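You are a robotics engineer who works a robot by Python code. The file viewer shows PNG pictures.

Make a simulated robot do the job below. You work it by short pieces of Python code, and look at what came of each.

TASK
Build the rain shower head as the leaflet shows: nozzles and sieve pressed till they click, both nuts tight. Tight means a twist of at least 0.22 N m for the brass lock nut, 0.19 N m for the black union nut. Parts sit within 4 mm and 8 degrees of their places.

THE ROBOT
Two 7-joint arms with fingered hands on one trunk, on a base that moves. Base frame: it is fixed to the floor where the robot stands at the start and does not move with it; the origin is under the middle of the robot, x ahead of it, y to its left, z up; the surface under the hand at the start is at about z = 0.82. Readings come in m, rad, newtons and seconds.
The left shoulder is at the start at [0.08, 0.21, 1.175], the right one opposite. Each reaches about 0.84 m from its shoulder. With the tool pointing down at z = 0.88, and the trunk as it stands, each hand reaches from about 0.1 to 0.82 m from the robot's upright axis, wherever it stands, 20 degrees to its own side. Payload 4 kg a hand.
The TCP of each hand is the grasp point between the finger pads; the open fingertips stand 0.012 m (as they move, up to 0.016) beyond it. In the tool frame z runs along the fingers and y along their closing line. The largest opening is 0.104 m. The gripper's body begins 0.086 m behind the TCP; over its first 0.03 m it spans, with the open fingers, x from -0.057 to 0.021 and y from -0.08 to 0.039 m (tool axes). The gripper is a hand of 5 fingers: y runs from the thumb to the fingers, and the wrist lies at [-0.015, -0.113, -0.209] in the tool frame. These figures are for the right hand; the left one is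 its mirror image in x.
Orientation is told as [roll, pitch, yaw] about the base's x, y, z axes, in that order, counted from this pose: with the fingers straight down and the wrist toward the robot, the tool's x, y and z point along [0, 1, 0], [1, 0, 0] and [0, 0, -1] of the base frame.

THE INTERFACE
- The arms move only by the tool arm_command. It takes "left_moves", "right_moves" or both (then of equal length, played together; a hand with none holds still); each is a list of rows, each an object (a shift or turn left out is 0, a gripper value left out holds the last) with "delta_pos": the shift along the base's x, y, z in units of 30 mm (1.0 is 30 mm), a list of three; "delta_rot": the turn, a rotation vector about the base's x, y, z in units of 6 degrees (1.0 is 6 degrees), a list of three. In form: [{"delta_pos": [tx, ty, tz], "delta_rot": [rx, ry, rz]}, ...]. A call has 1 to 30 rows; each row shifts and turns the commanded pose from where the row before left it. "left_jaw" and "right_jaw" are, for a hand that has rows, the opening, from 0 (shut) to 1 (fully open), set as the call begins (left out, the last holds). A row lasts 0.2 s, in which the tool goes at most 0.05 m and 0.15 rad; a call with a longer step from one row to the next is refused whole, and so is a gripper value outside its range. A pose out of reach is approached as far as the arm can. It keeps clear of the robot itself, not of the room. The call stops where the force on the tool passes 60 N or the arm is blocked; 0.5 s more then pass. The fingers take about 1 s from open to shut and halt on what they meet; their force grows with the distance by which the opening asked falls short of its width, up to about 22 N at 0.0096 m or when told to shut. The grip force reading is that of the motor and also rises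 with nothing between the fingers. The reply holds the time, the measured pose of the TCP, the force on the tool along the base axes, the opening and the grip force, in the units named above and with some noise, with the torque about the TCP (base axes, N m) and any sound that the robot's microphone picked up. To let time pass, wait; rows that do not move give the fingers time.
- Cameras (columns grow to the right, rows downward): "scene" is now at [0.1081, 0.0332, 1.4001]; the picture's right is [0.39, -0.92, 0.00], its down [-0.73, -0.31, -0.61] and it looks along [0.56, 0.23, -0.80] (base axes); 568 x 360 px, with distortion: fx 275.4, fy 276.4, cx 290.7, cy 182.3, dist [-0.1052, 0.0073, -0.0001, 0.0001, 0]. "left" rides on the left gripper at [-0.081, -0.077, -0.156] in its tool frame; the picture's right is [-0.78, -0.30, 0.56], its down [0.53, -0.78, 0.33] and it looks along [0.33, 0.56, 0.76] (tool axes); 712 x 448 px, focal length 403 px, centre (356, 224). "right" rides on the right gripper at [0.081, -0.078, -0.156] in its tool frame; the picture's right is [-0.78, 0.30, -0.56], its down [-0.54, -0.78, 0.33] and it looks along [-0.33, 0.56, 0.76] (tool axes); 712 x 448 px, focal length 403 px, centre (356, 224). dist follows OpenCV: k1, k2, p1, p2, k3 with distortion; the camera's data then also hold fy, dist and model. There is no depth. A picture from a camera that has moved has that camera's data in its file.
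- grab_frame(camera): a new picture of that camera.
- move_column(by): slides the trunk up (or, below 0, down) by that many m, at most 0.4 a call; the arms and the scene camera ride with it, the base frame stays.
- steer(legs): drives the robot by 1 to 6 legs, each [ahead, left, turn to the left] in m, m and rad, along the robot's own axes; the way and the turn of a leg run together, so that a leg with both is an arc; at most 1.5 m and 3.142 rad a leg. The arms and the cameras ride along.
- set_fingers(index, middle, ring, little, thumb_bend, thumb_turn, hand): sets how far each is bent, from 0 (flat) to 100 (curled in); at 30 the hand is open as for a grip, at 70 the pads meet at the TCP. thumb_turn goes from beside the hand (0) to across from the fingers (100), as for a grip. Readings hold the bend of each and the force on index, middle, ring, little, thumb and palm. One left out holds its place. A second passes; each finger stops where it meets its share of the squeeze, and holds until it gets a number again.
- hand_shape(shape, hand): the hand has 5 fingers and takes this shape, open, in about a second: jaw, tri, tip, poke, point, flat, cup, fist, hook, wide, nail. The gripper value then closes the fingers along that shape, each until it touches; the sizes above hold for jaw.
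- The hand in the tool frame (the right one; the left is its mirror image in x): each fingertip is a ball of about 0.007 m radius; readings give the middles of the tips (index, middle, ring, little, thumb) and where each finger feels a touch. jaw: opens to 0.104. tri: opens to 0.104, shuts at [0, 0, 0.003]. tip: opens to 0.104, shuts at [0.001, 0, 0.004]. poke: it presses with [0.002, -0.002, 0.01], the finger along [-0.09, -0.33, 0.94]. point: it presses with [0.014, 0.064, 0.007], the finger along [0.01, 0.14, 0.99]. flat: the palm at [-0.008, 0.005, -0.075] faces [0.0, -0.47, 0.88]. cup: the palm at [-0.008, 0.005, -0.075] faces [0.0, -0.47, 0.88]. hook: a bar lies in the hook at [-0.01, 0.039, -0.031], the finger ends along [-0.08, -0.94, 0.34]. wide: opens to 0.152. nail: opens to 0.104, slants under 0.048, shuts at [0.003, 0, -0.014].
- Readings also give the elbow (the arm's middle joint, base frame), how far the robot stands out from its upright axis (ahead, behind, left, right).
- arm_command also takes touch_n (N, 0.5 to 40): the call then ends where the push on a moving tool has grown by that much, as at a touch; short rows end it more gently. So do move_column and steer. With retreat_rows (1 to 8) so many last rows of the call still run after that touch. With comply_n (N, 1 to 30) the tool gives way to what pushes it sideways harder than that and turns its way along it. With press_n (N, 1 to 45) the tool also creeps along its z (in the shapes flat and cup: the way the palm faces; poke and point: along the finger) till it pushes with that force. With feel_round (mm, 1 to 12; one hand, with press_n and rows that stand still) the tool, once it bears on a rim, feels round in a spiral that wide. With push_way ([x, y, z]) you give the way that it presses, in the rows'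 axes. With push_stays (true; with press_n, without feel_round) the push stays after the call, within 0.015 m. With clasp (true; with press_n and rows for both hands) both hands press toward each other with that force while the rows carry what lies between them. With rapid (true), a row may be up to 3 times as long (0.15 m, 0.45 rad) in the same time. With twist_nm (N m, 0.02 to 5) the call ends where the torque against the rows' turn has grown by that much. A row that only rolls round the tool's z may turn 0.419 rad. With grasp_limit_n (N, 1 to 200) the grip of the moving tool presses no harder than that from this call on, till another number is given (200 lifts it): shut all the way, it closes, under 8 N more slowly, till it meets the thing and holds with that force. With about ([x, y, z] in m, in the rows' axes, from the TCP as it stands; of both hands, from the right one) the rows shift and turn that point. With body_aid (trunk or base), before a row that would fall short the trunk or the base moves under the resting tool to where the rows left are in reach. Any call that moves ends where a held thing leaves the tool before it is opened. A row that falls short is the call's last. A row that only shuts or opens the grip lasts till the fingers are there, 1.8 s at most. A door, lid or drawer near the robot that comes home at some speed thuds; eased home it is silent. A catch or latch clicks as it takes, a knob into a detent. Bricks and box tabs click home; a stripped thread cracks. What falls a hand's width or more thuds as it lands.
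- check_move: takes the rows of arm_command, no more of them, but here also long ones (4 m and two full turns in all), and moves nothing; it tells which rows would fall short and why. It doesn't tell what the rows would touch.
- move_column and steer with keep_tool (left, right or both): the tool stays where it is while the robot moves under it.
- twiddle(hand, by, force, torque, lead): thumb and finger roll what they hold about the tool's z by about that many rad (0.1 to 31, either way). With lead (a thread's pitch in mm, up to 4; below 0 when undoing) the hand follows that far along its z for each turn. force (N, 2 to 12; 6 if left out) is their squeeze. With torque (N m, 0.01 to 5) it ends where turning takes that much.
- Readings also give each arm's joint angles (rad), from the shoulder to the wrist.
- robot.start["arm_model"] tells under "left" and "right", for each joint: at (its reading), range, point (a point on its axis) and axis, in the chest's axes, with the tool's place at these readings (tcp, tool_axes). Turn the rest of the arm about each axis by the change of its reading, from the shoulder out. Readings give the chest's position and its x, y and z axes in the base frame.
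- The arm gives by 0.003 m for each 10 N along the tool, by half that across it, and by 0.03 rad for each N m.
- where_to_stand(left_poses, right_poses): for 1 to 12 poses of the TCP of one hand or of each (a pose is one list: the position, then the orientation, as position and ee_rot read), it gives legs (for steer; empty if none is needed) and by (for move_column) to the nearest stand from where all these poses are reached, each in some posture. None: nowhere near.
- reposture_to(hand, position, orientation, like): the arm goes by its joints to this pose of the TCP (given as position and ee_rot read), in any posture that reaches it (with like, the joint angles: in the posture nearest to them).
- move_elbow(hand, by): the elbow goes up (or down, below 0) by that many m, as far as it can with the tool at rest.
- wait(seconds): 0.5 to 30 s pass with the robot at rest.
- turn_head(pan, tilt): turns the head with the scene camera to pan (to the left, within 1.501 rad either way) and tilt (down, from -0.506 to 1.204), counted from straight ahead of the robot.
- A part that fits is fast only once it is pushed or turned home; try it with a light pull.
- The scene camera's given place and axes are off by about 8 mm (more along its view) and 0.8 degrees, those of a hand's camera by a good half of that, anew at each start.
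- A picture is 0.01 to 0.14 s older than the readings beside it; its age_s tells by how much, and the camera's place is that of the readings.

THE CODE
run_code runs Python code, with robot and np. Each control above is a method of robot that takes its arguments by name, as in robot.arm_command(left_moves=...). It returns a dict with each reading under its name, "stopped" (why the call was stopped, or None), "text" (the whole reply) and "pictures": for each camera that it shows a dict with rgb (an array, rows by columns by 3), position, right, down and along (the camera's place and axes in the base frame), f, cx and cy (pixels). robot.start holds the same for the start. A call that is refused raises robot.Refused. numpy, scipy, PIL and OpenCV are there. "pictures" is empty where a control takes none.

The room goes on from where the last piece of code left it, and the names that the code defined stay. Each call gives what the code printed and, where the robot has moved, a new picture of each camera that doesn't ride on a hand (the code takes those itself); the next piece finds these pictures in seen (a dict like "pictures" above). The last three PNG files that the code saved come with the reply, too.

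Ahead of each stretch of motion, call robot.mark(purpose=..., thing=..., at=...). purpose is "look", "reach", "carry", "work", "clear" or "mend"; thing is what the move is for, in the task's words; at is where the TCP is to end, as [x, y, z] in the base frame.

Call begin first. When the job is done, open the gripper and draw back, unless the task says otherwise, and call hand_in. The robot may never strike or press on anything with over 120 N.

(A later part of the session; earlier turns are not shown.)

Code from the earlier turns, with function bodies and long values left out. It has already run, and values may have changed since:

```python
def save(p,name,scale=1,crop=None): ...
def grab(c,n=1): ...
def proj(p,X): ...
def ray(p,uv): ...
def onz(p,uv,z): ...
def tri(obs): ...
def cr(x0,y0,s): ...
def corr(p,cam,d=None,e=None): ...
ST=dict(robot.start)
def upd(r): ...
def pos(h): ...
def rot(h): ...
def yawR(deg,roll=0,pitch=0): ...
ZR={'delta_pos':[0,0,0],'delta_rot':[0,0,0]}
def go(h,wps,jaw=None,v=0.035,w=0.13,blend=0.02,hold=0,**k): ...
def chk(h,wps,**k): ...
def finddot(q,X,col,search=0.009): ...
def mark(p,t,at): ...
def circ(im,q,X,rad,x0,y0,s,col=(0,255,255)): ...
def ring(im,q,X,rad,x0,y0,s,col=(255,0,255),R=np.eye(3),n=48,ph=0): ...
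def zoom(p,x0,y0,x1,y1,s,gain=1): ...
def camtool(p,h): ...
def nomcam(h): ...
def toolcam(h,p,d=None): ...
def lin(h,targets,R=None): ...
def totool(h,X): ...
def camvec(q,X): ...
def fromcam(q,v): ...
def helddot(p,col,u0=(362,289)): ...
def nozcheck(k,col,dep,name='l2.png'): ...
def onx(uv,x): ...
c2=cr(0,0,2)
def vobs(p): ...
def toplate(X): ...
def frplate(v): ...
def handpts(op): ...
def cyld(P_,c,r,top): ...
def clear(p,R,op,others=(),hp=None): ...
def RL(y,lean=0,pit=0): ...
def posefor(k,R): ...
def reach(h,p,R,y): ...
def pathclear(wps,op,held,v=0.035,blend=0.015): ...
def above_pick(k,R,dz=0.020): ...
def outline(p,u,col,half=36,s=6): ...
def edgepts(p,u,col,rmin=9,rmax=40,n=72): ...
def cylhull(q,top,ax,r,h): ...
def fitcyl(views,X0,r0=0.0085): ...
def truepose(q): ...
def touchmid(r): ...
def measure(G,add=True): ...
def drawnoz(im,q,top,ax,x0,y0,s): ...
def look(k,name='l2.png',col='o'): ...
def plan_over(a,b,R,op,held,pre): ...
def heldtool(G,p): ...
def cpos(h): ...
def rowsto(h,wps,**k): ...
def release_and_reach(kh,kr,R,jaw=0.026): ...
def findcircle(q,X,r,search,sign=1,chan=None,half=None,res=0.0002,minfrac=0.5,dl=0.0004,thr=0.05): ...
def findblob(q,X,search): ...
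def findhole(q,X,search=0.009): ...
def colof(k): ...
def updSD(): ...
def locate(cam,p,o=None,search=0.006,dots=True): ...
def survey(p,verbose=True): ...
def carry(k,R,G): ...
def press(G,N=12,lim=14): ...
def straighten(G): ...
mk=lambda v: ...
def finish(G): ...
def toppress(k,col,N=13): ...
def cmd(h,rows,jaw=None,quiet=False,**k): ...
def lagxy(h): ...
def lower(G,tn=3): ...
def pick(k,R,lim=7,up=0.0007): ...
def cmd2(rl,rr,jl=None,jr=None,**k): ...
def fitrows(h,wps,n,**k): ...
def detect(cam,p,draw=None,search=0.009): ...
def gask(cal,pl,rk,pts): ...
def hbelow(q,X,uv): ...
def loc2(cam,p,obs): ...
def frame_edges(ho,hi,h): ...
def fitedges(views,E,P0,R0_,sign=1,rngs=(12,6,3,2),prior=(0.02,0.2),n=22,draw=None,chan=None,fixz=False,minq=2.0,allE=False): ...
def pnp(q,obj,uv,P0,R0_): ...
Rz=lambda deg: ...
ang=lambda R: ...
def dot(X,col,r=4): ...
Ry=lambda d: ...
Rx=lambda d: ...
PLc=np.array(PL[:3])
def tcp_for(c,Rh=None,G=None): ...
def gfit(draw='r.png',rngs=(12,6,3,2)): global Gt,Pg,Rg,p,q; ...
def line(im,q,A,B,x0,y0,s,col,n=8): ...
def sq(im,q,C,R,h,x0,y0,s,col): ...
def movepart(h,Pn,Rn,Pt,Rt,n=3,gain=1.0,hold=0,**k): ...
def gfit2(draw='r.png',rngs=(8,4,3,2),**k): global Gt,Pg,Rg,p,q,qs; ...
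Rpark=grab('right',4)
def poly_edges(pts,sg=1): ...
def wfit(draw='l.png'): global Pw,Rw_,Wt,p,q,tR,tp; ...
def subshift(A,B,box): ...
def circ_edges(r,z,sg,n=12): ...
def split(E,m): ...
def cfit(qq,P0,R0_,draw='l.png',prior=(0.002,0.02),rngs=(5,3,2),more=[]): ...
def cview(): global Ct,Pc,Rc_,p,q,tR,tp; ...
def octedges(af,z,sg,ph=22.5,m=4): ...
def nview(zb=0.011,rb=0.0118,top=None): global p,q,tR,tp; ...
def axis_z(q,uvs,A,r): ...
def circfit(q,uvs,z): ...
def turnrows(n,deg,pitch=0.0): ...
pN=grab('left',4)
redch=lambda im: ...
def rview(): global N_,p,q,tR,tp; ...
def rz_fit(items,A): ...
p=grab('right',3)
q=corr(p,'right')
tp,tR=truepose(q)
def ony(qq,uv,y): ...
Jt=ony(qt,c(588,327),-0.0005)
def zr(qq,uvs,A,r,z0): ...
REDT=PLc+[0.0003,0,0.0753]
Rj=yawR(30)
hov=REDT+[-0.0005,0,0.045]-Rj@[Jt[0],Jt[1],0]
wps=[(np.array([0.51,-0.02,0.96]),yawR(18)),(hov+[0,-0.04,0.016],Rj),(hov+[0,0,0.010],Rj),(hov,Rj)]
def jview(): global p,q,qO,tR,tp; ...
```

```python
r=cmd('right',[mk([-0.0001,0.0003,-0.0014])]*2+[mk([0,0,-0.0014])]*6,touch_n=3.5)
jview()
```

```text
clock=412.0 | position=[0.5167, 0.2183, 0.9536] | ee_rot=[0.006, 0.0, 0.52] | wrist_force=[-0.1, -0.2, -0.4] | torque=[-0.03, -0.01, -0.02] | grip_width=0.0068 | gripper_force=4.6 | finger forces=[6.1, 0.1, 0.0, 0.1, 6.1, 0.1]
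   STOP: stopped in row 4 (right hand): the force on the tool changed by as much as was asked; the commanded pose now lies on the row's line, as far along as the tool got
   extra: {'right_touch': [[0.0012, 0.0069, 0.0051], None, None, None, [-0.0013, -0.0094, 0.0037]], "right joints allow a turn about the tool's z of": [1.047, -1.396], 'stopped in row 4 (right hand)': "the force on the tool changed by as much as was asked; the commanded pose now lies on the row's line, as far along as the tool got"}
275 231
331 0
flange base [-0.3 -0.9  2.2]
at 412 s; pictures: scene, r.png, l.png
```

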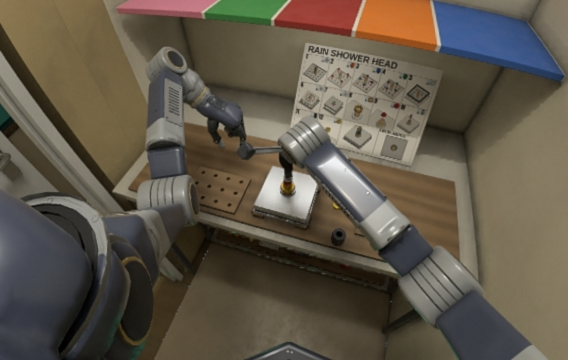

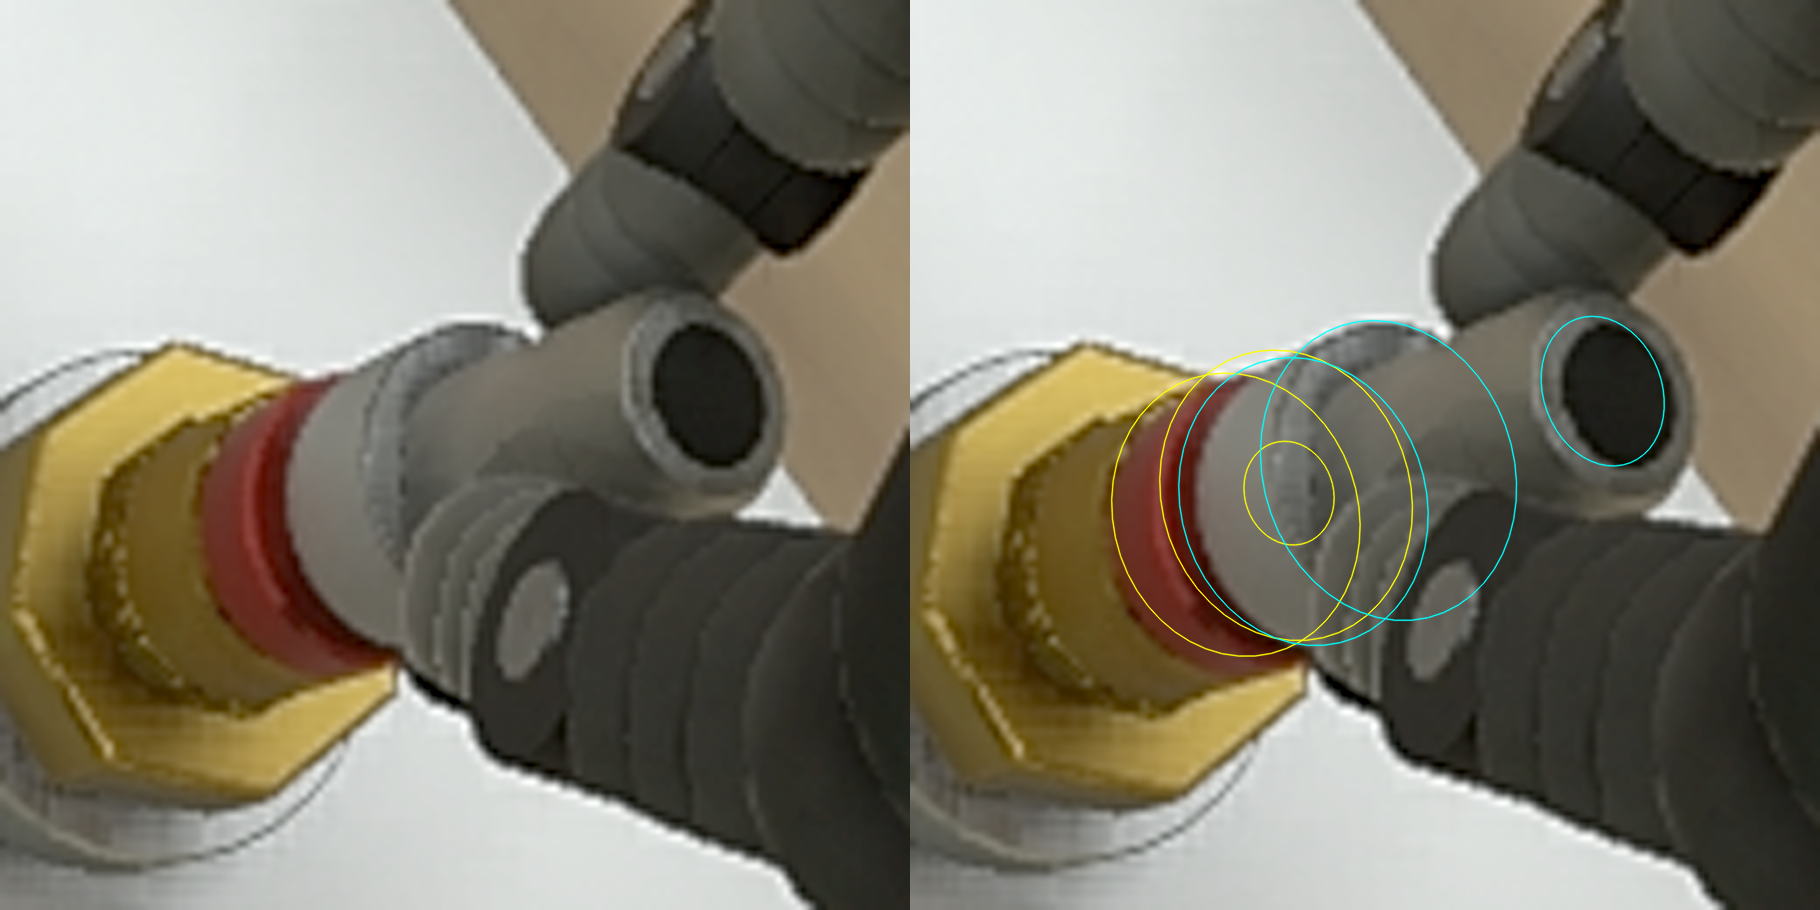

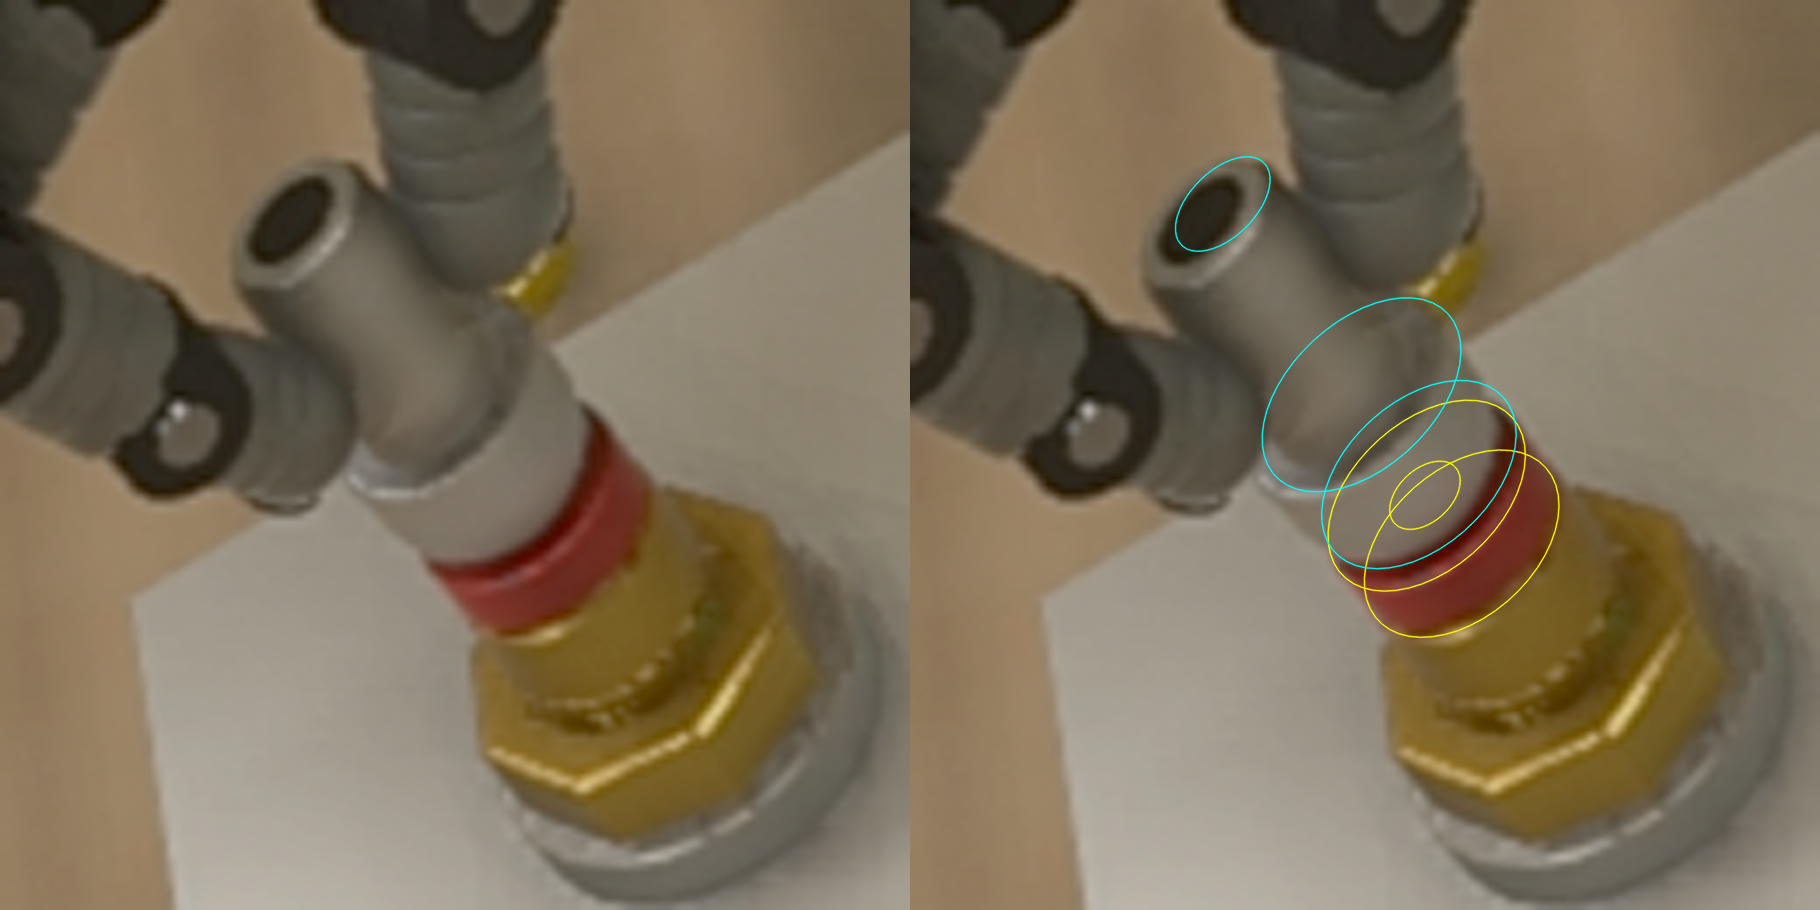

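```python
qO1=qO
mark('clear','joint',pos('right')+[0,0,0.025])
r=cmd('right',[ZR]*4,jaw=0.028)
jview()
```

```text
clock=414.0 | position=[0.5167, 0.2184, 0.9536] | ee_rot=[0.006, 0.0, 0.52] | wrist_force=[-0.1, 0.4, 0.2] | torque=[0.03, 0.0, 0.01] | grip_width=0.0272 | gripper_force=0.1 | finger forces=[0.0, 0.0, 0.0, 0.0, 0.0, 0.0]
   extra: {'left_mean force': [-0.2, 0.1, 0.08], 'right_mean force': [-0.12, 0.07, 0.18], "right joints allow a turn about the tool's z of": [1.047, -1.396]}
275 231
331 0
flange base [-0.2 -0.8  2.3]
at 414 s; pictures: scene, r.png, l.png
```

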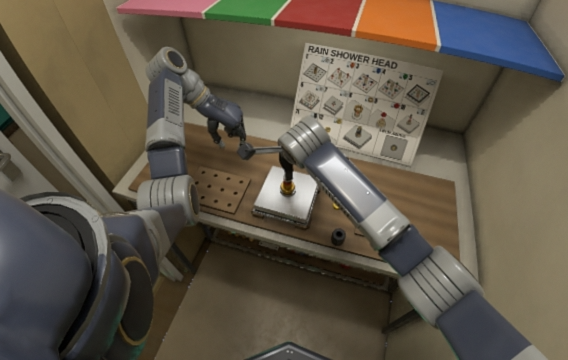

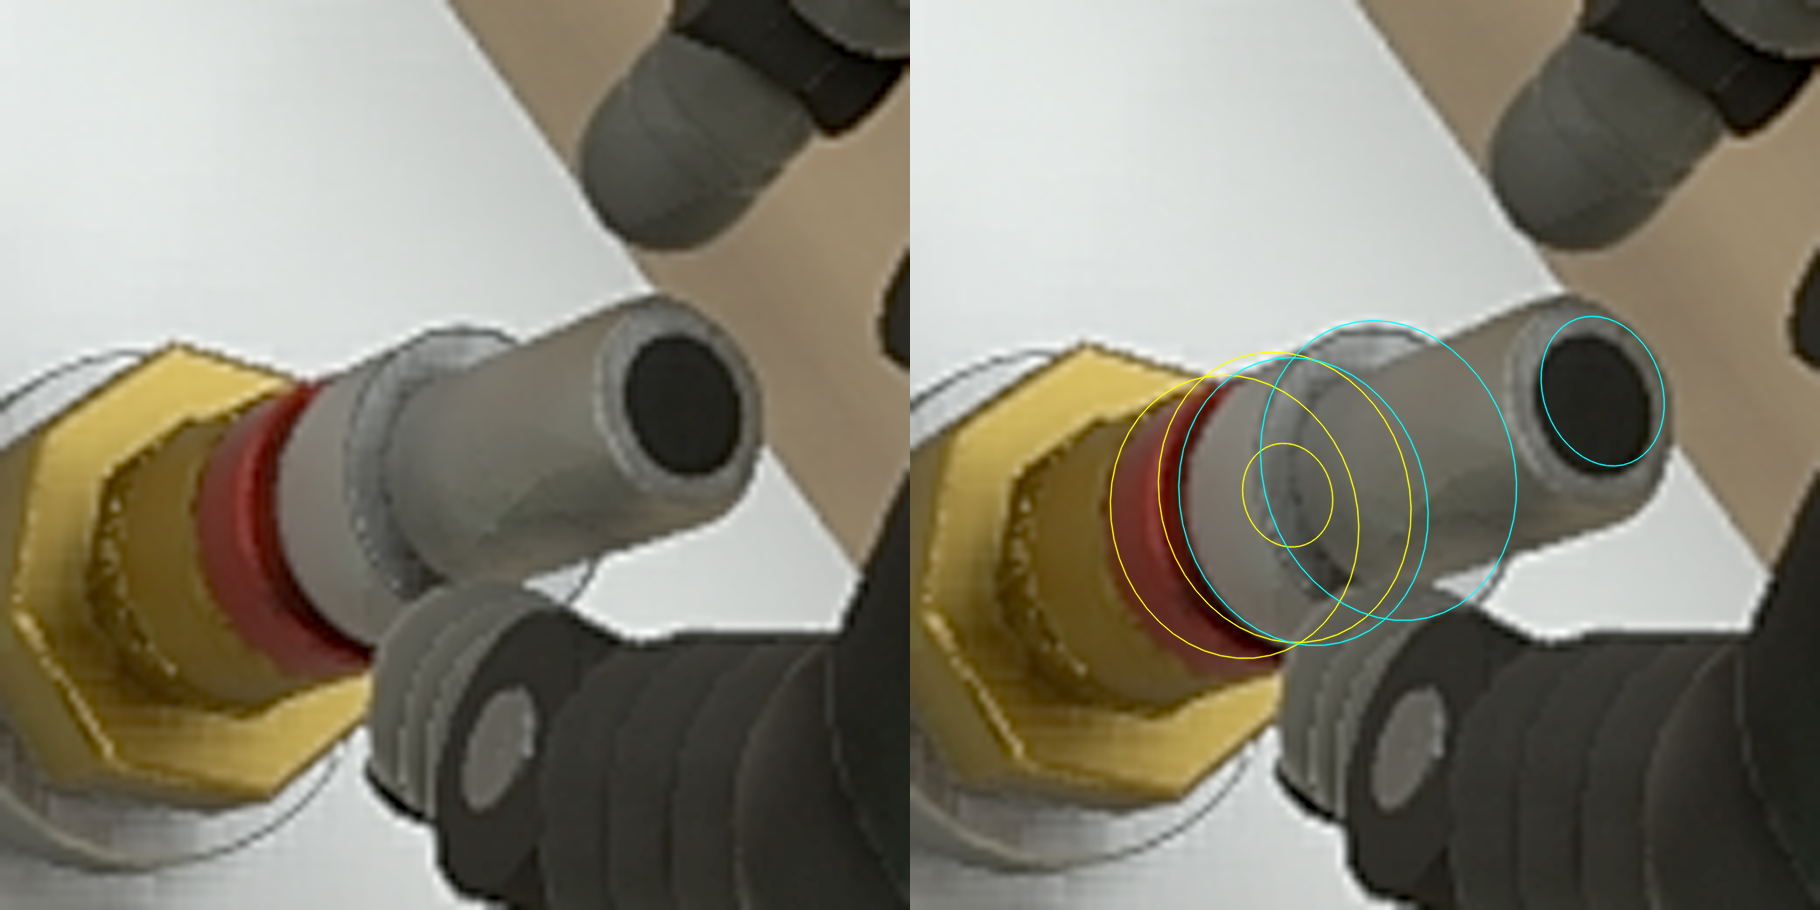

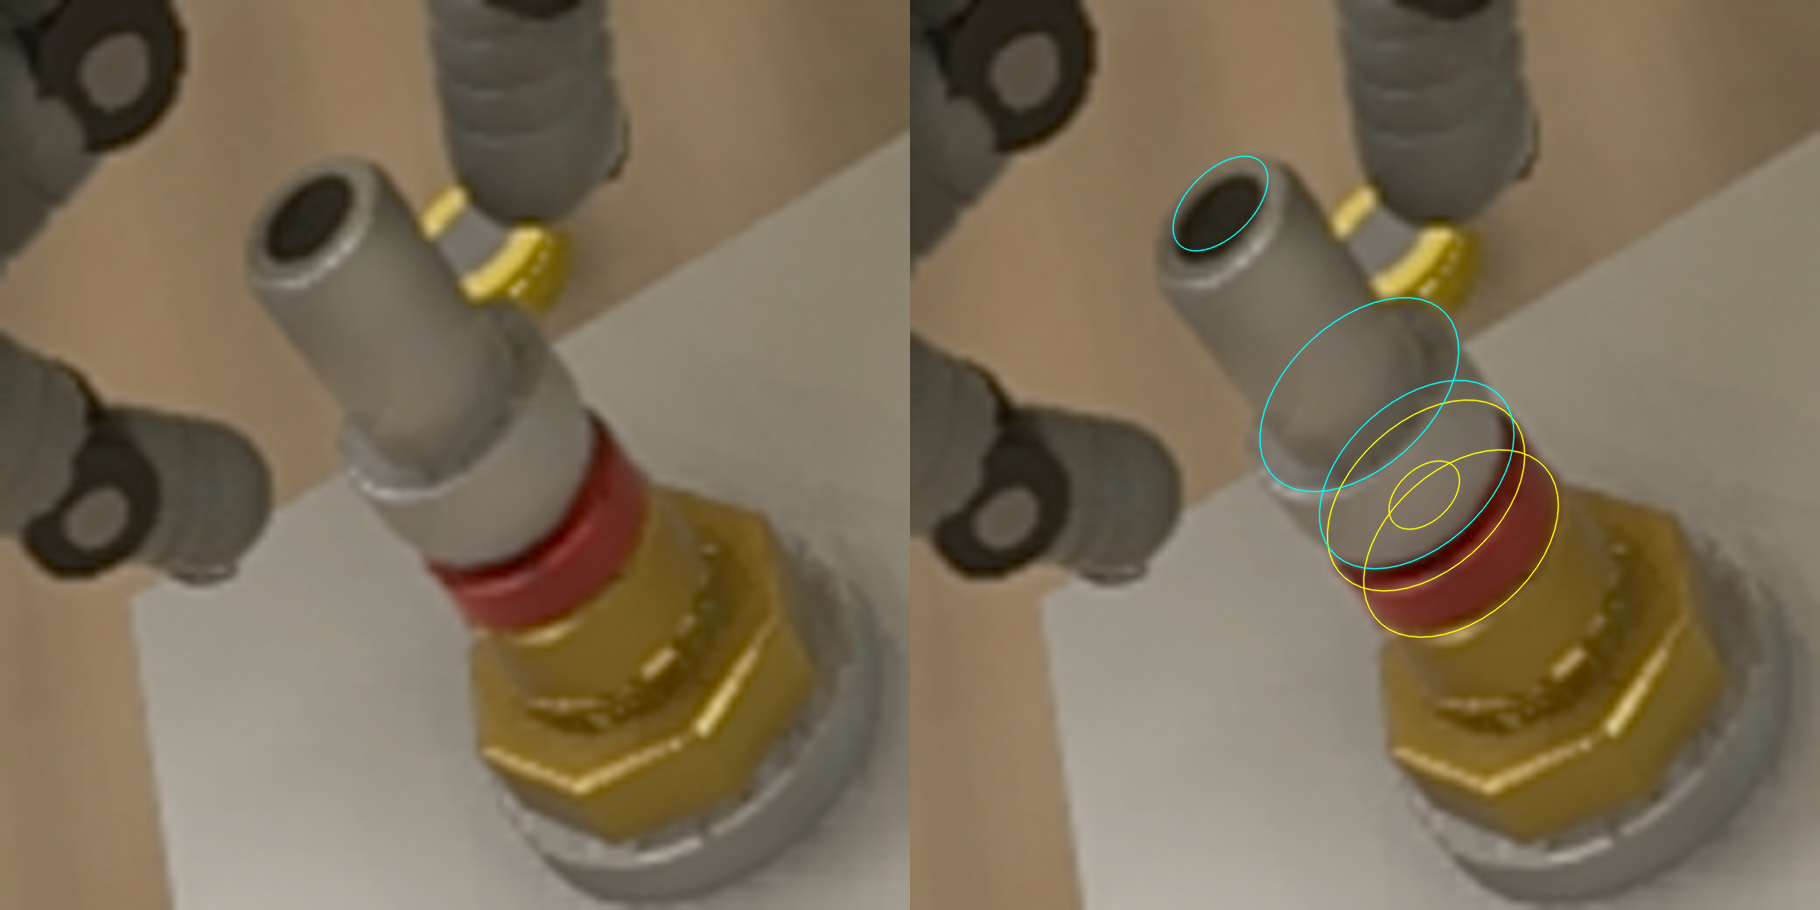

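```python
a=cr(275,231,7); b=cr(331,0,7)
JTOP,e=tri([(q,a(683,405)),(qO,b(310,218))]); print(JTOP,e,(JTOP-REDT)*1e3)
for nm,u,v in[('nut corner',(22,610),(486,750)),('nut corner2',(110,752),(578,792))]:
    pass
# red top edge height and joint top in the left view alone, on the common axis
print('red top',zr(qO,[b(*u) for u in[(470,592),(520,587),(570,550),(605,505)]],JTOP,0.0108,0.922))
print('red base',zr(qO,[b(*u) for u in[(500,632),(560,617),(620,568),(648,500)]],JTOP,0.0112,0.914))
print('flange top',zr(qO,[b(*u) for u in[(375,493),(420,490),(490,445),(535,385)]],JTOP,0.0107,0.935))
print('flange base',zr(qO,[b(*u) for u in[(470,568),(520,553),(570,503),(592,450)]],JTOP,0.011,0.925))
qR=corr(Rpark,'right'); qNn=corr(pN,'left')
save(np.hstack([zoom(qR,30,275,140,375,8,2.0),zoom(qNn,525,12,635,112,8,2.0)]),'r.png')
```

```text
[0.5171 0.2161 0.9602] [array([ 0.7, -0.3]), array([0.5, 0.1])] [ 0.6356 -1.9996 38.5934]
red top (np.float64(0.9186), array([ 0. ,  0.3, -0.3, -0. ]))
red base (np.float64(0.9124), array([ 0.1, -0.2,  0. ,  0.3]))
flange top (np.float64(0.9353), array([ 0.8,  0.3, -0.5,  0. ]))
flange base (np.float64(0.9231), array([ 0.1,  0.4, -0.2, -0.5]))
at 414 s; pictures: r.png
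```

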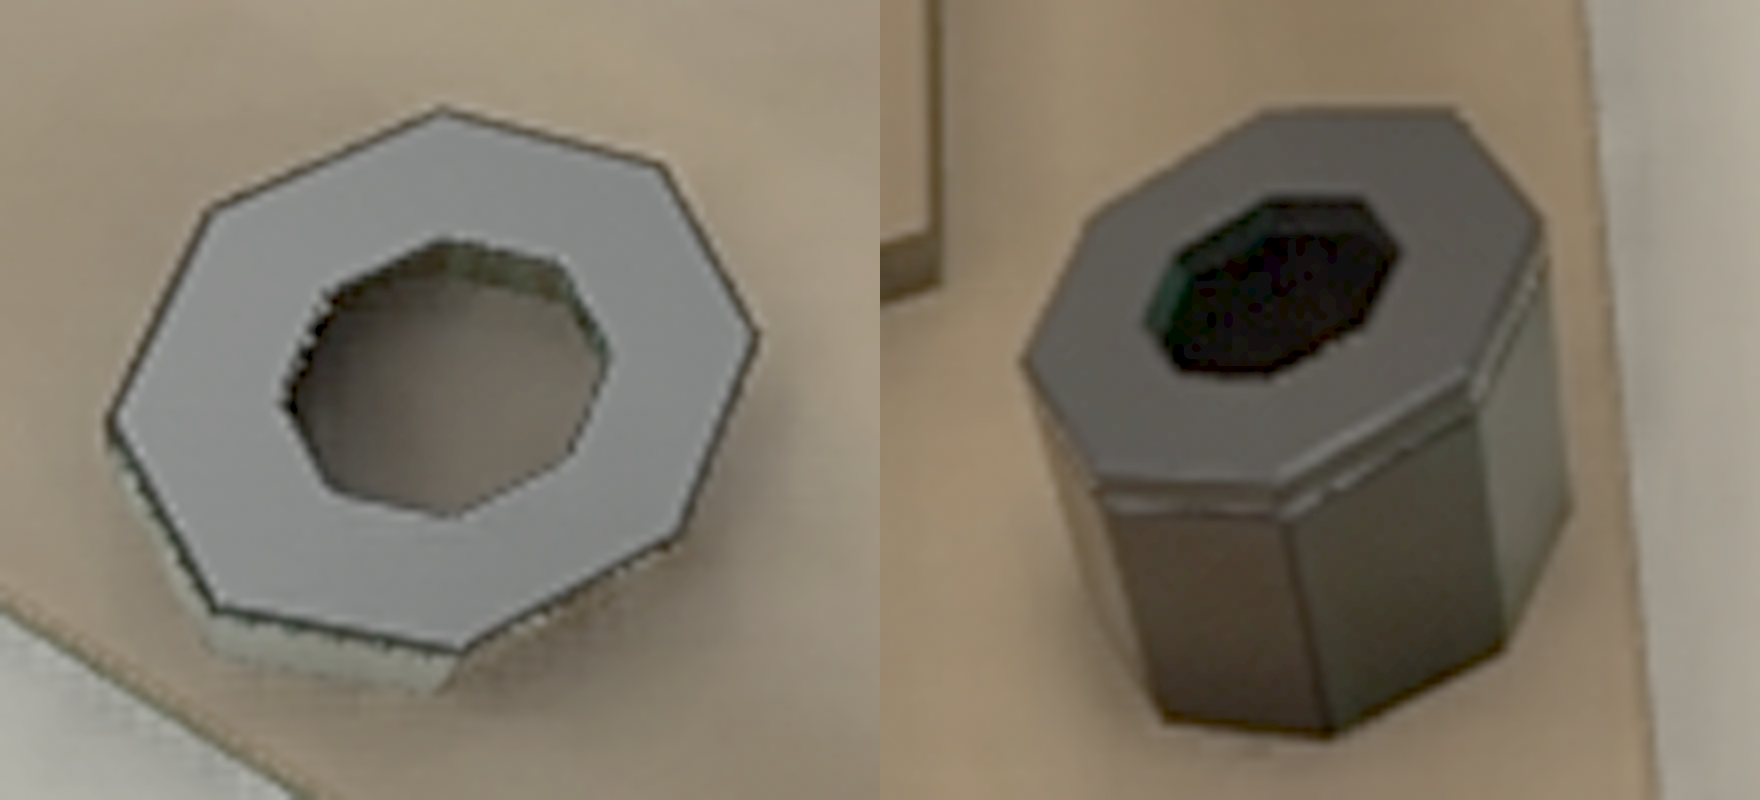

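```python
a=cr(30,275,8); b=cr(525,12,8)
UR=np.array([a(*u) for u in[(443,108),(663,163),(760,335),(682,535),(462,652),(215,605),(110,420),(212,211)]])
UL=np.array([b(u-880,v) for u,v in[(1270,107),(1452,107),(1540,220),(1468,375),(1278,487),(1100,485),(1023,362),(1088,222)]])
for z in (0.866,0.870,0.874):
    X1=onz(qR,UR,z); X2=onz(qNn,UL,z); print(z,X1.mean(0),X2.mean(0),np.linalg.norm(X1-X1.mean(0),axis=1).mean(),np.linalg.norm(X2-X2.mean(0),axis=1).mean())
X=onz(qR,UR,0.87); UN=X.mean(0); X=X-UN; print(np.degrees(np.angle(np.exp(8j*np.arctan2(X[:,1],X[:,0])).mean()))/8)
Xi=onz(qR,np.array([a(*u) for u in[(447,237),(560,262),(612,355),(573,452),(452,517),(335,490),(283,403),(330,297)]]),0.87); print(np.linalg.norm(Xi-Xi.mean(0),axis=1).mean())
X2=onz(qNn,UL,0.87).mean(0); print('base',zr(qNn,[b(u-880,v) for u,v in[(1165,722),(1333,740),(1505,650),(1573,505)]],X2,0.0178,0.835))
```

```text
0.866 [0.4502 0.0494 0.866 ] [0.4511 0.0482 0.866 ] 0.017181791331754282 0.01738405258592976
0.87 [0.4497 0.0491 0.87  ] [0.4504 0.0516 0.87  ] 0.016906708707454275 0.017071969779768874
0.874 [0.4492 0.0488 0.874 ] [0.4497 0.055  0.874 ] 0.016631626083154275 0.01675988697360798
5.097014115595002
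0.008597142962735194
base (np.float64(0.8387), array([-0.2,  0.2, -0.1, -0.7]))
at 414 s; pictures: none, as the robot has not moved
```

```python
UN=np.array([0.4502,0.0493,0.867]); Ru=yawR(27.6)
r=cmd('right',[mk([0,0,z]) for z in (0.005,0.012,0.012)])
mark('reach','union nut',UN-[0,0,0.002])
wps=[(np.array([0.47,0.09,0.975]),Ru),(UN+[0,0,0.05],Ru),(UN+[0,0,0.024],Ru)]
r=go('right',wps,jaw=0.046,v=0.034,blend=0.015)
p=grab('right',4); q=corr(p,'right'); q['hand']='right'; tp,tR=truepose(q)
UE=octedges(0.0317,0,1)+octedges(0.0162,0,-1,m=3)
Pu,Ru_,n2,inl=fitedges([(q,[np.array([[368,232],[400,170],[470,132],[712,240],[712,448],[340,448],[325,345],[345,330],[420,340],[405,270]],float)])],UE,UN,Rz(27.6),0,rngs=(6,4,3,2),prior=(0.003,0.05),n=1,allE=True,fixz=0.0003,draw='r.png',minq=1.0)
print(Pu,ang(Ru_),n2,inl,tR.T@(Pu-tp))
```

```text
clock=415.0 | position=[0.5161, 0.2197, 0.9843] | ee_rot=[0.006, 0.0, 0.52] | wrist_force=[0.3, 0.5, -0.4] | torque=[0.0, -0.04, -0.02] | grip_width=0.0272 | gripper_force=0.1 | finger forces=[0.0, 0.0, 0.0, 0.0, 0.0, 0.0]
   extra: {"right joints allow a turn about the tool's z of": [1.222, -1.396]}
clock=417.1 | position=[0.4498, 0.0475, 0.8905] | ee_rot=[-0.005, -0.002, 0.482] | wrist_force=[0.7, 0.3, -0.4] | torque=[0.02, 0.02, 0.02] | grip_width=0.0443 | gripper_force=0.1 | finger forces=[0.0, 0.0, 0.1, 0.0, 0.1, 0.1]
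   extra: {"right joints allow a turn about the tool's z of": [1.571, -3.316]}
[0.4484 0.0508 0.8668] [ 0.    0.   27.12] 56 0.7857142857142857 [ 0.0034 -0.0005  0.022 ]
at 417 s; pictures: scene, r.png
```

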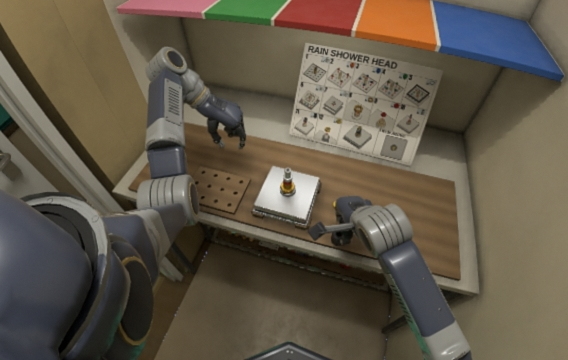

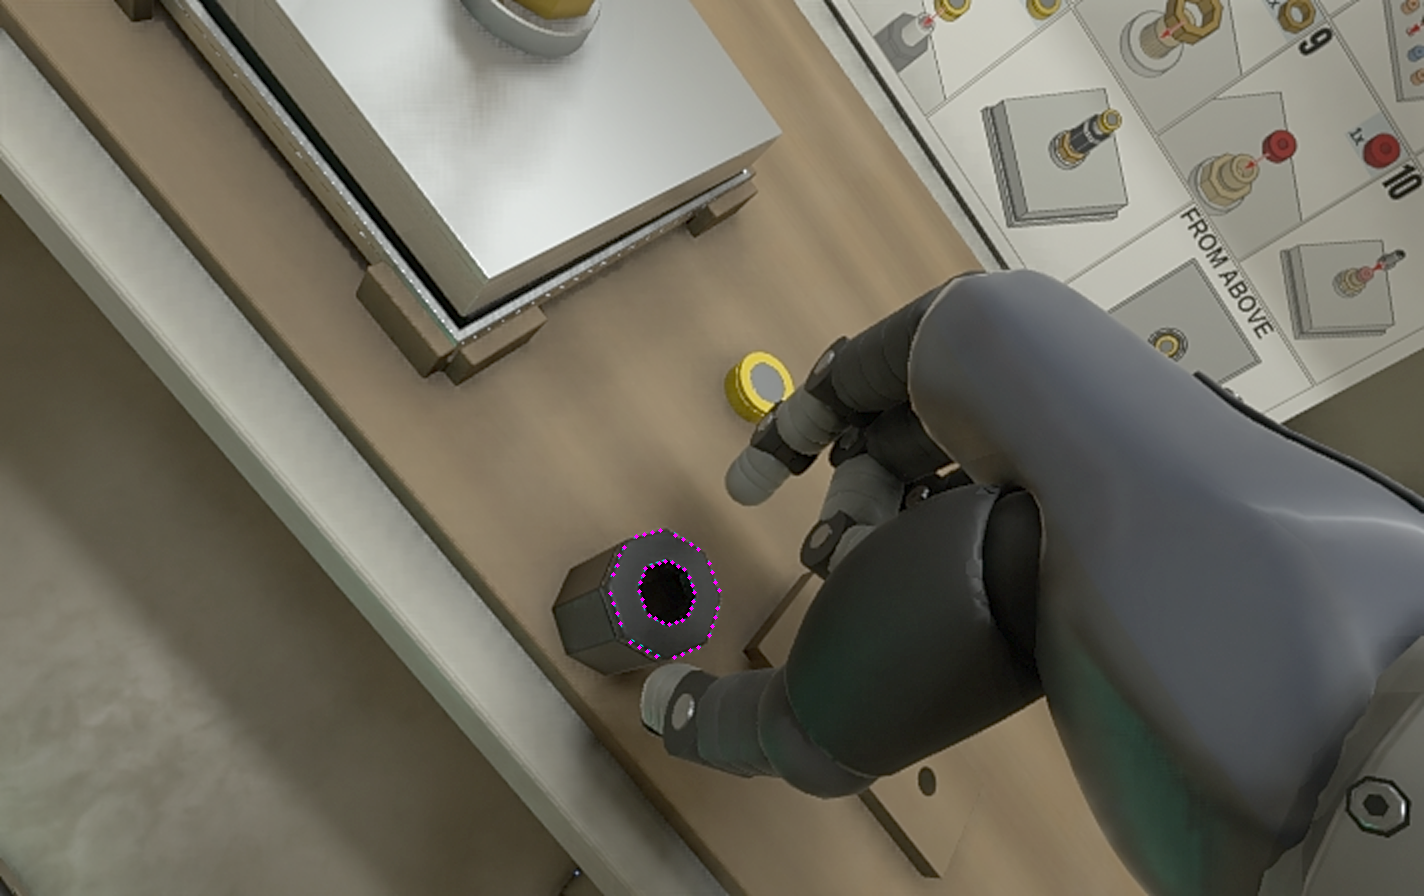

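```python
Xb=onz(q,np.array([c2(*u) for u in[(568,568),(553,609),(568,651),(607,674)]]),0.8338); print(Xb)
cs_=[]
for X in Xb:
    cand=[X-0.0172*np.array([np.cos(np.radians(4.7+45*k)),np.sin(np.radians(4.7+45*k)),0]) for k in range(8)]
    cs_.append(min(cand,key=lambda c:np.linalg.norm((c-Pu)[:2])))
print(np.array(cs_)); Ub=np.mean(cs_,0)
u=proj(q,Pu); d_=ray(q,u); t=((Ub-q['position'])[:2]@d_[:2])/(d_[:2]@d_[:2]); print('top on that axis',q['position']+t*d_)
```

```text
[[0.4461 0.0684 0.8338]
 [0.4353 0.0616 0.8338]
 [0.432  0.0498 0.8338]
 [0.4378 0.0377 0.8338]]
[[0.4475 0.0513 0.8338]
 [0.4484 0.0505 0.8338]
 [0.4492 0.0512 0.8338]
 [0.4489 0.0508 0.8338]]
top on that axis [0.4484 0.0508 0.8668]
at 417 s; pictures: none, as the robot has not moved
```

```python
d=np.array([Pu[0],Pu[1],0.8640])+tR@[0,0.0008,0]-tp; print(d)
r=cmd('right',[mk(d*k) for k in(0.25,0.35,0.28,0.12)],jaw=0.042)
MR=[np.array([[368,232],[400,170],[470,132],[712,240],[712,448],[340,448],[325,345],[345,322],[420,335],[405,270]],float)]
def ufit(P0,R0_,fixz=0.0003,prior=(0.003,0.05),rngs=(6,4,3,2),draw=None):
    global p,q,tp,tR
    p=grab('right',4); q=corr(p,'right'); q['hand']='right'; tp,tR=truepose(q)
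    if P0 is None: P0,R0_=tp+tR@Ut[0],tR@Ut[1]
    Pu,Ru_,n2,inl=fitedges([(q,MR)],UE,P0,R0_,0,rngs=rngs,prior=prior,n=1,allE=True,fixz=fixz,draw=draw,minq=1.0)
    print(Pu,ang(Ru_),n2,round(inl,2),'in tool',tR.T@(Pu-tp)); return Pu,Ru_
Pu,Ru_=ufit(Pu,Ru_); save(zoom(q,270,220,420,370,6,1.8),'r.png')
```

```text
[-0.0012  0.003  -0.0249]
clock=418.1 | position=[0.4483, 0.0509, 0.8655] | ee_rot=[-0.005, -0.002, 0.482] | wrist_force=[0.1, 0.4, -0.2] | torque=[0.03, 0.01, -0.01] | grip_width=0.0408 | gripper_force=0.1 | finger forces=[0.1, 0.1, 0.1, 0.0, 0.0, 0.1]
   extra: {"right joints allow a turn about the tool's z of": [2.793, -3.142]}
[0.4493 0.0499 0.867 ] [ 0.    0.   26.99] 55 0.82 in tool [-0.0007 -0.0005 -0.0018]
at 418 s; pictures: scene, r.png
```

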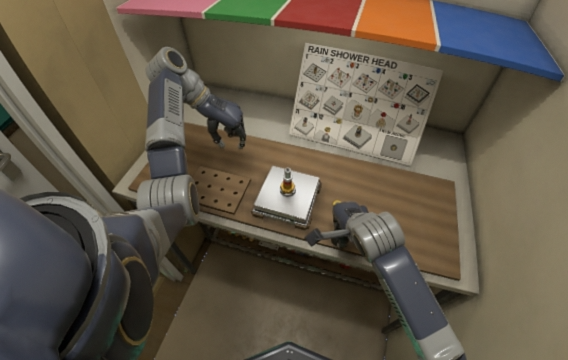

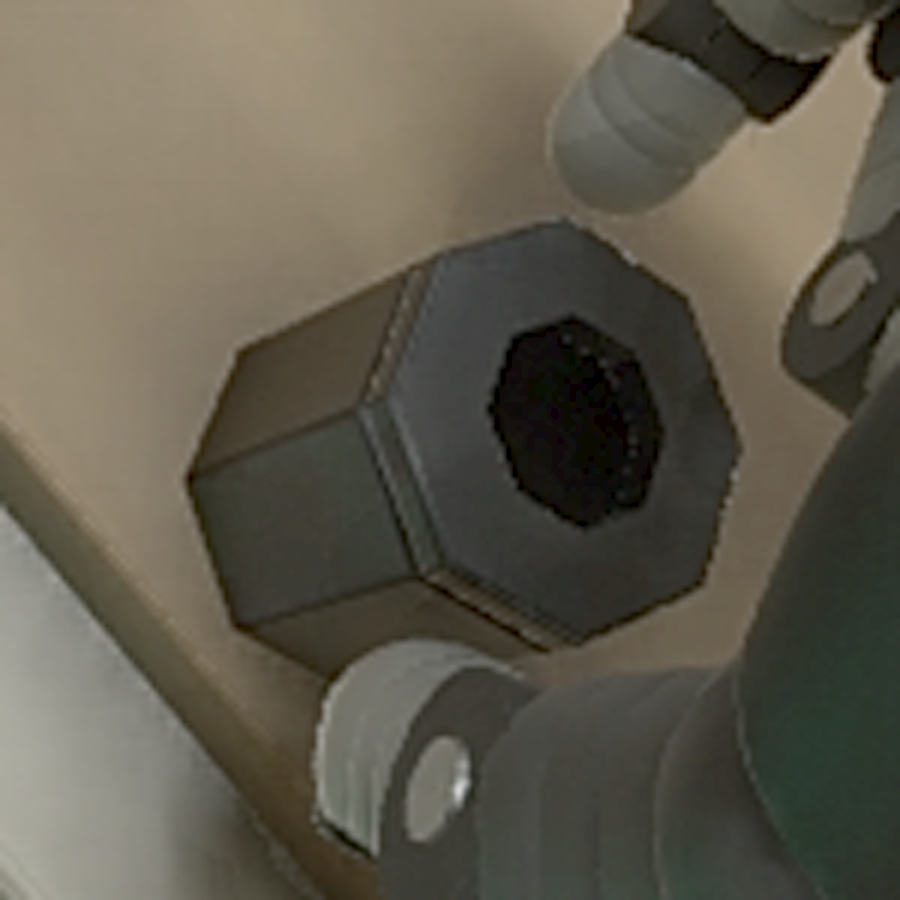

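```python
r=cmd('right',[mk(rot('right')@[-0.0004,0,0.001])]+[ZR]*3,jaw=0.0,grasp_limit_n=8)
Pu,Ru_=ufit(Pu,Ru_); Ut=(tR.T@(Pu-tp),tR.T@Ru_); qU0=q; print(ST['right_fingertips'])
mark('carry','union nut',PLc+[0,0,0.098])
AX=np.array([0.5167,0.2170,0.9606]); Rh=yawR(35)
hov=AX+[0,0,0.033+0.006]-Rh@Ut[0]; print(hov)
wps=[(pos('right')+[0.003,0.006,0.07],None),(hov+[-0.02,-0.06,0.012],Rh),(hov+[0,0,0.009],Rh),(hov,Rh)]
chk('right',wps+[(hov-[0,0,0.06],Rh)])
r=go('right',wps,v=0.028,blend=0.012,hold=1)
def uview():
    global Pu,Ru_,qO,Ut
    Pu,Ru_=ufit(None,None,fixz=False,prior=(0.0007,0.02),rngs=(4,3,2)); qO=corr(grab('left',4),'left')
    out=[]
    for qq,X in[(q,Pu-[0,0,0.033]),(qO,Pu-[0,0,0.028])]:
        u=proj(qq,X); x0,y0=max(0,int(u[0])-75),max(0,int(u[1])-70); s=6; im=zoom(qq,x0,y0,x0+150,y0+140,s,1.7); im2=im.copy(); print(x0,y0)
        for z,rr in[(0,0.0076),(-0.0253,0.011),(-0.0473,0.0112)]: ring(im2,qq,AX+[0,0,z],rr,x0,y0,s,(255,255,0))
        for z in(0,-0.033):
            P8=[Pu+Ru_@[0.0172*np.cos(a),0.0172*np.sin(a),z] for a in np.radians(22.5+45*np.arange(9))]
            for i in range(8): line(im2,qq,P8[i],P8[i+1],x0,y0,s,(0,255,255),2)
        out.append(np.hstack([im,im2]))
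    save(out[0],'r.png'); save(out[1],'l.png'); print('nut bottom',np.round((Pu+Ru_@[0,0,-0.033]-AX)*1e3,1))
uview()
```

```text
clock=419.4 | position=[0.4484, 0.0508, 0.8656] | ee_rot=[-0.005, -0.002, 0.482] | wrist_force=[-0.3, 0.4, -0.5] | torque=[0.02, 0.01, -0.03] | grip_width=0.0291 | gripper_force=8.2 | finger forces=[6.8, 0.1, 0.1, 0.0, 6.9, 0.0]
   extra: {'left_mean force': [0.11, 0.02, -0.02], 'right_mean force': [-0.07, -0.01, -0.12], 'right_touch': [[0.0006, 0.0172, 0.0042], None, None, None, [0.0001, -0.0148, 0.003]], "right joints allow a turn about the tool's z of": [2.793, -3.142]}
[0.4519 0.0507 0.8669] [ 0.    0.   30.78] 56 0.66 in tool [-0.0011  0.0021 -0.0016]
[[0.0013, 0.0222, 0.0036], [-0.0092, -0.0045, -0.0506], [-0.0241, -0.0076, -0.0578], [-0.0363, -0.0078, -0.0651], [0.0005, -0.0208, 0.003]]
[0.5144 0.2167 0.998 ]
every row is in reach
right fingertips at the last pose, as now bent (base frame): [[0.532, 0.23, 0.934], [0.516, 0.207, 0.989], [0.523, 0.192, 0.996], [0.529, 0.182, 1.003], [0.497, 0.204, 0.935]]
clock=422.1 | position=[0.5123, 0.218, 0.9991] | ee_rot=[0.001, 0.002, 0.611] | wrist_force=[-0.9, -0.6, 0.3] | torque=[-0.02, 0.0, -0.01] | grip_width=0.0292 | gripper_force=8.1 | finger forces=[7.5, 0.1, 0.1, 0.1, 7.3, 0.1]
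   extra: {'right_touch': [[-0.0001, 0.0179, 0.0046], None, None, None, [-0.0001, -0.0149, 0.0022]], "right joints allow a turn about the tool's z of": [1.222, -1.396]}
[0.5159 0.2187 1.0008] [ 0.76  2.16 34.76] 52 0.75 in tool [-0.0014  0.0019 -0.0018]
257 229
291 0
nut bottom [-2.   1.3  7.2]
at 422 s; pictures: scene, r.png, l.png
```

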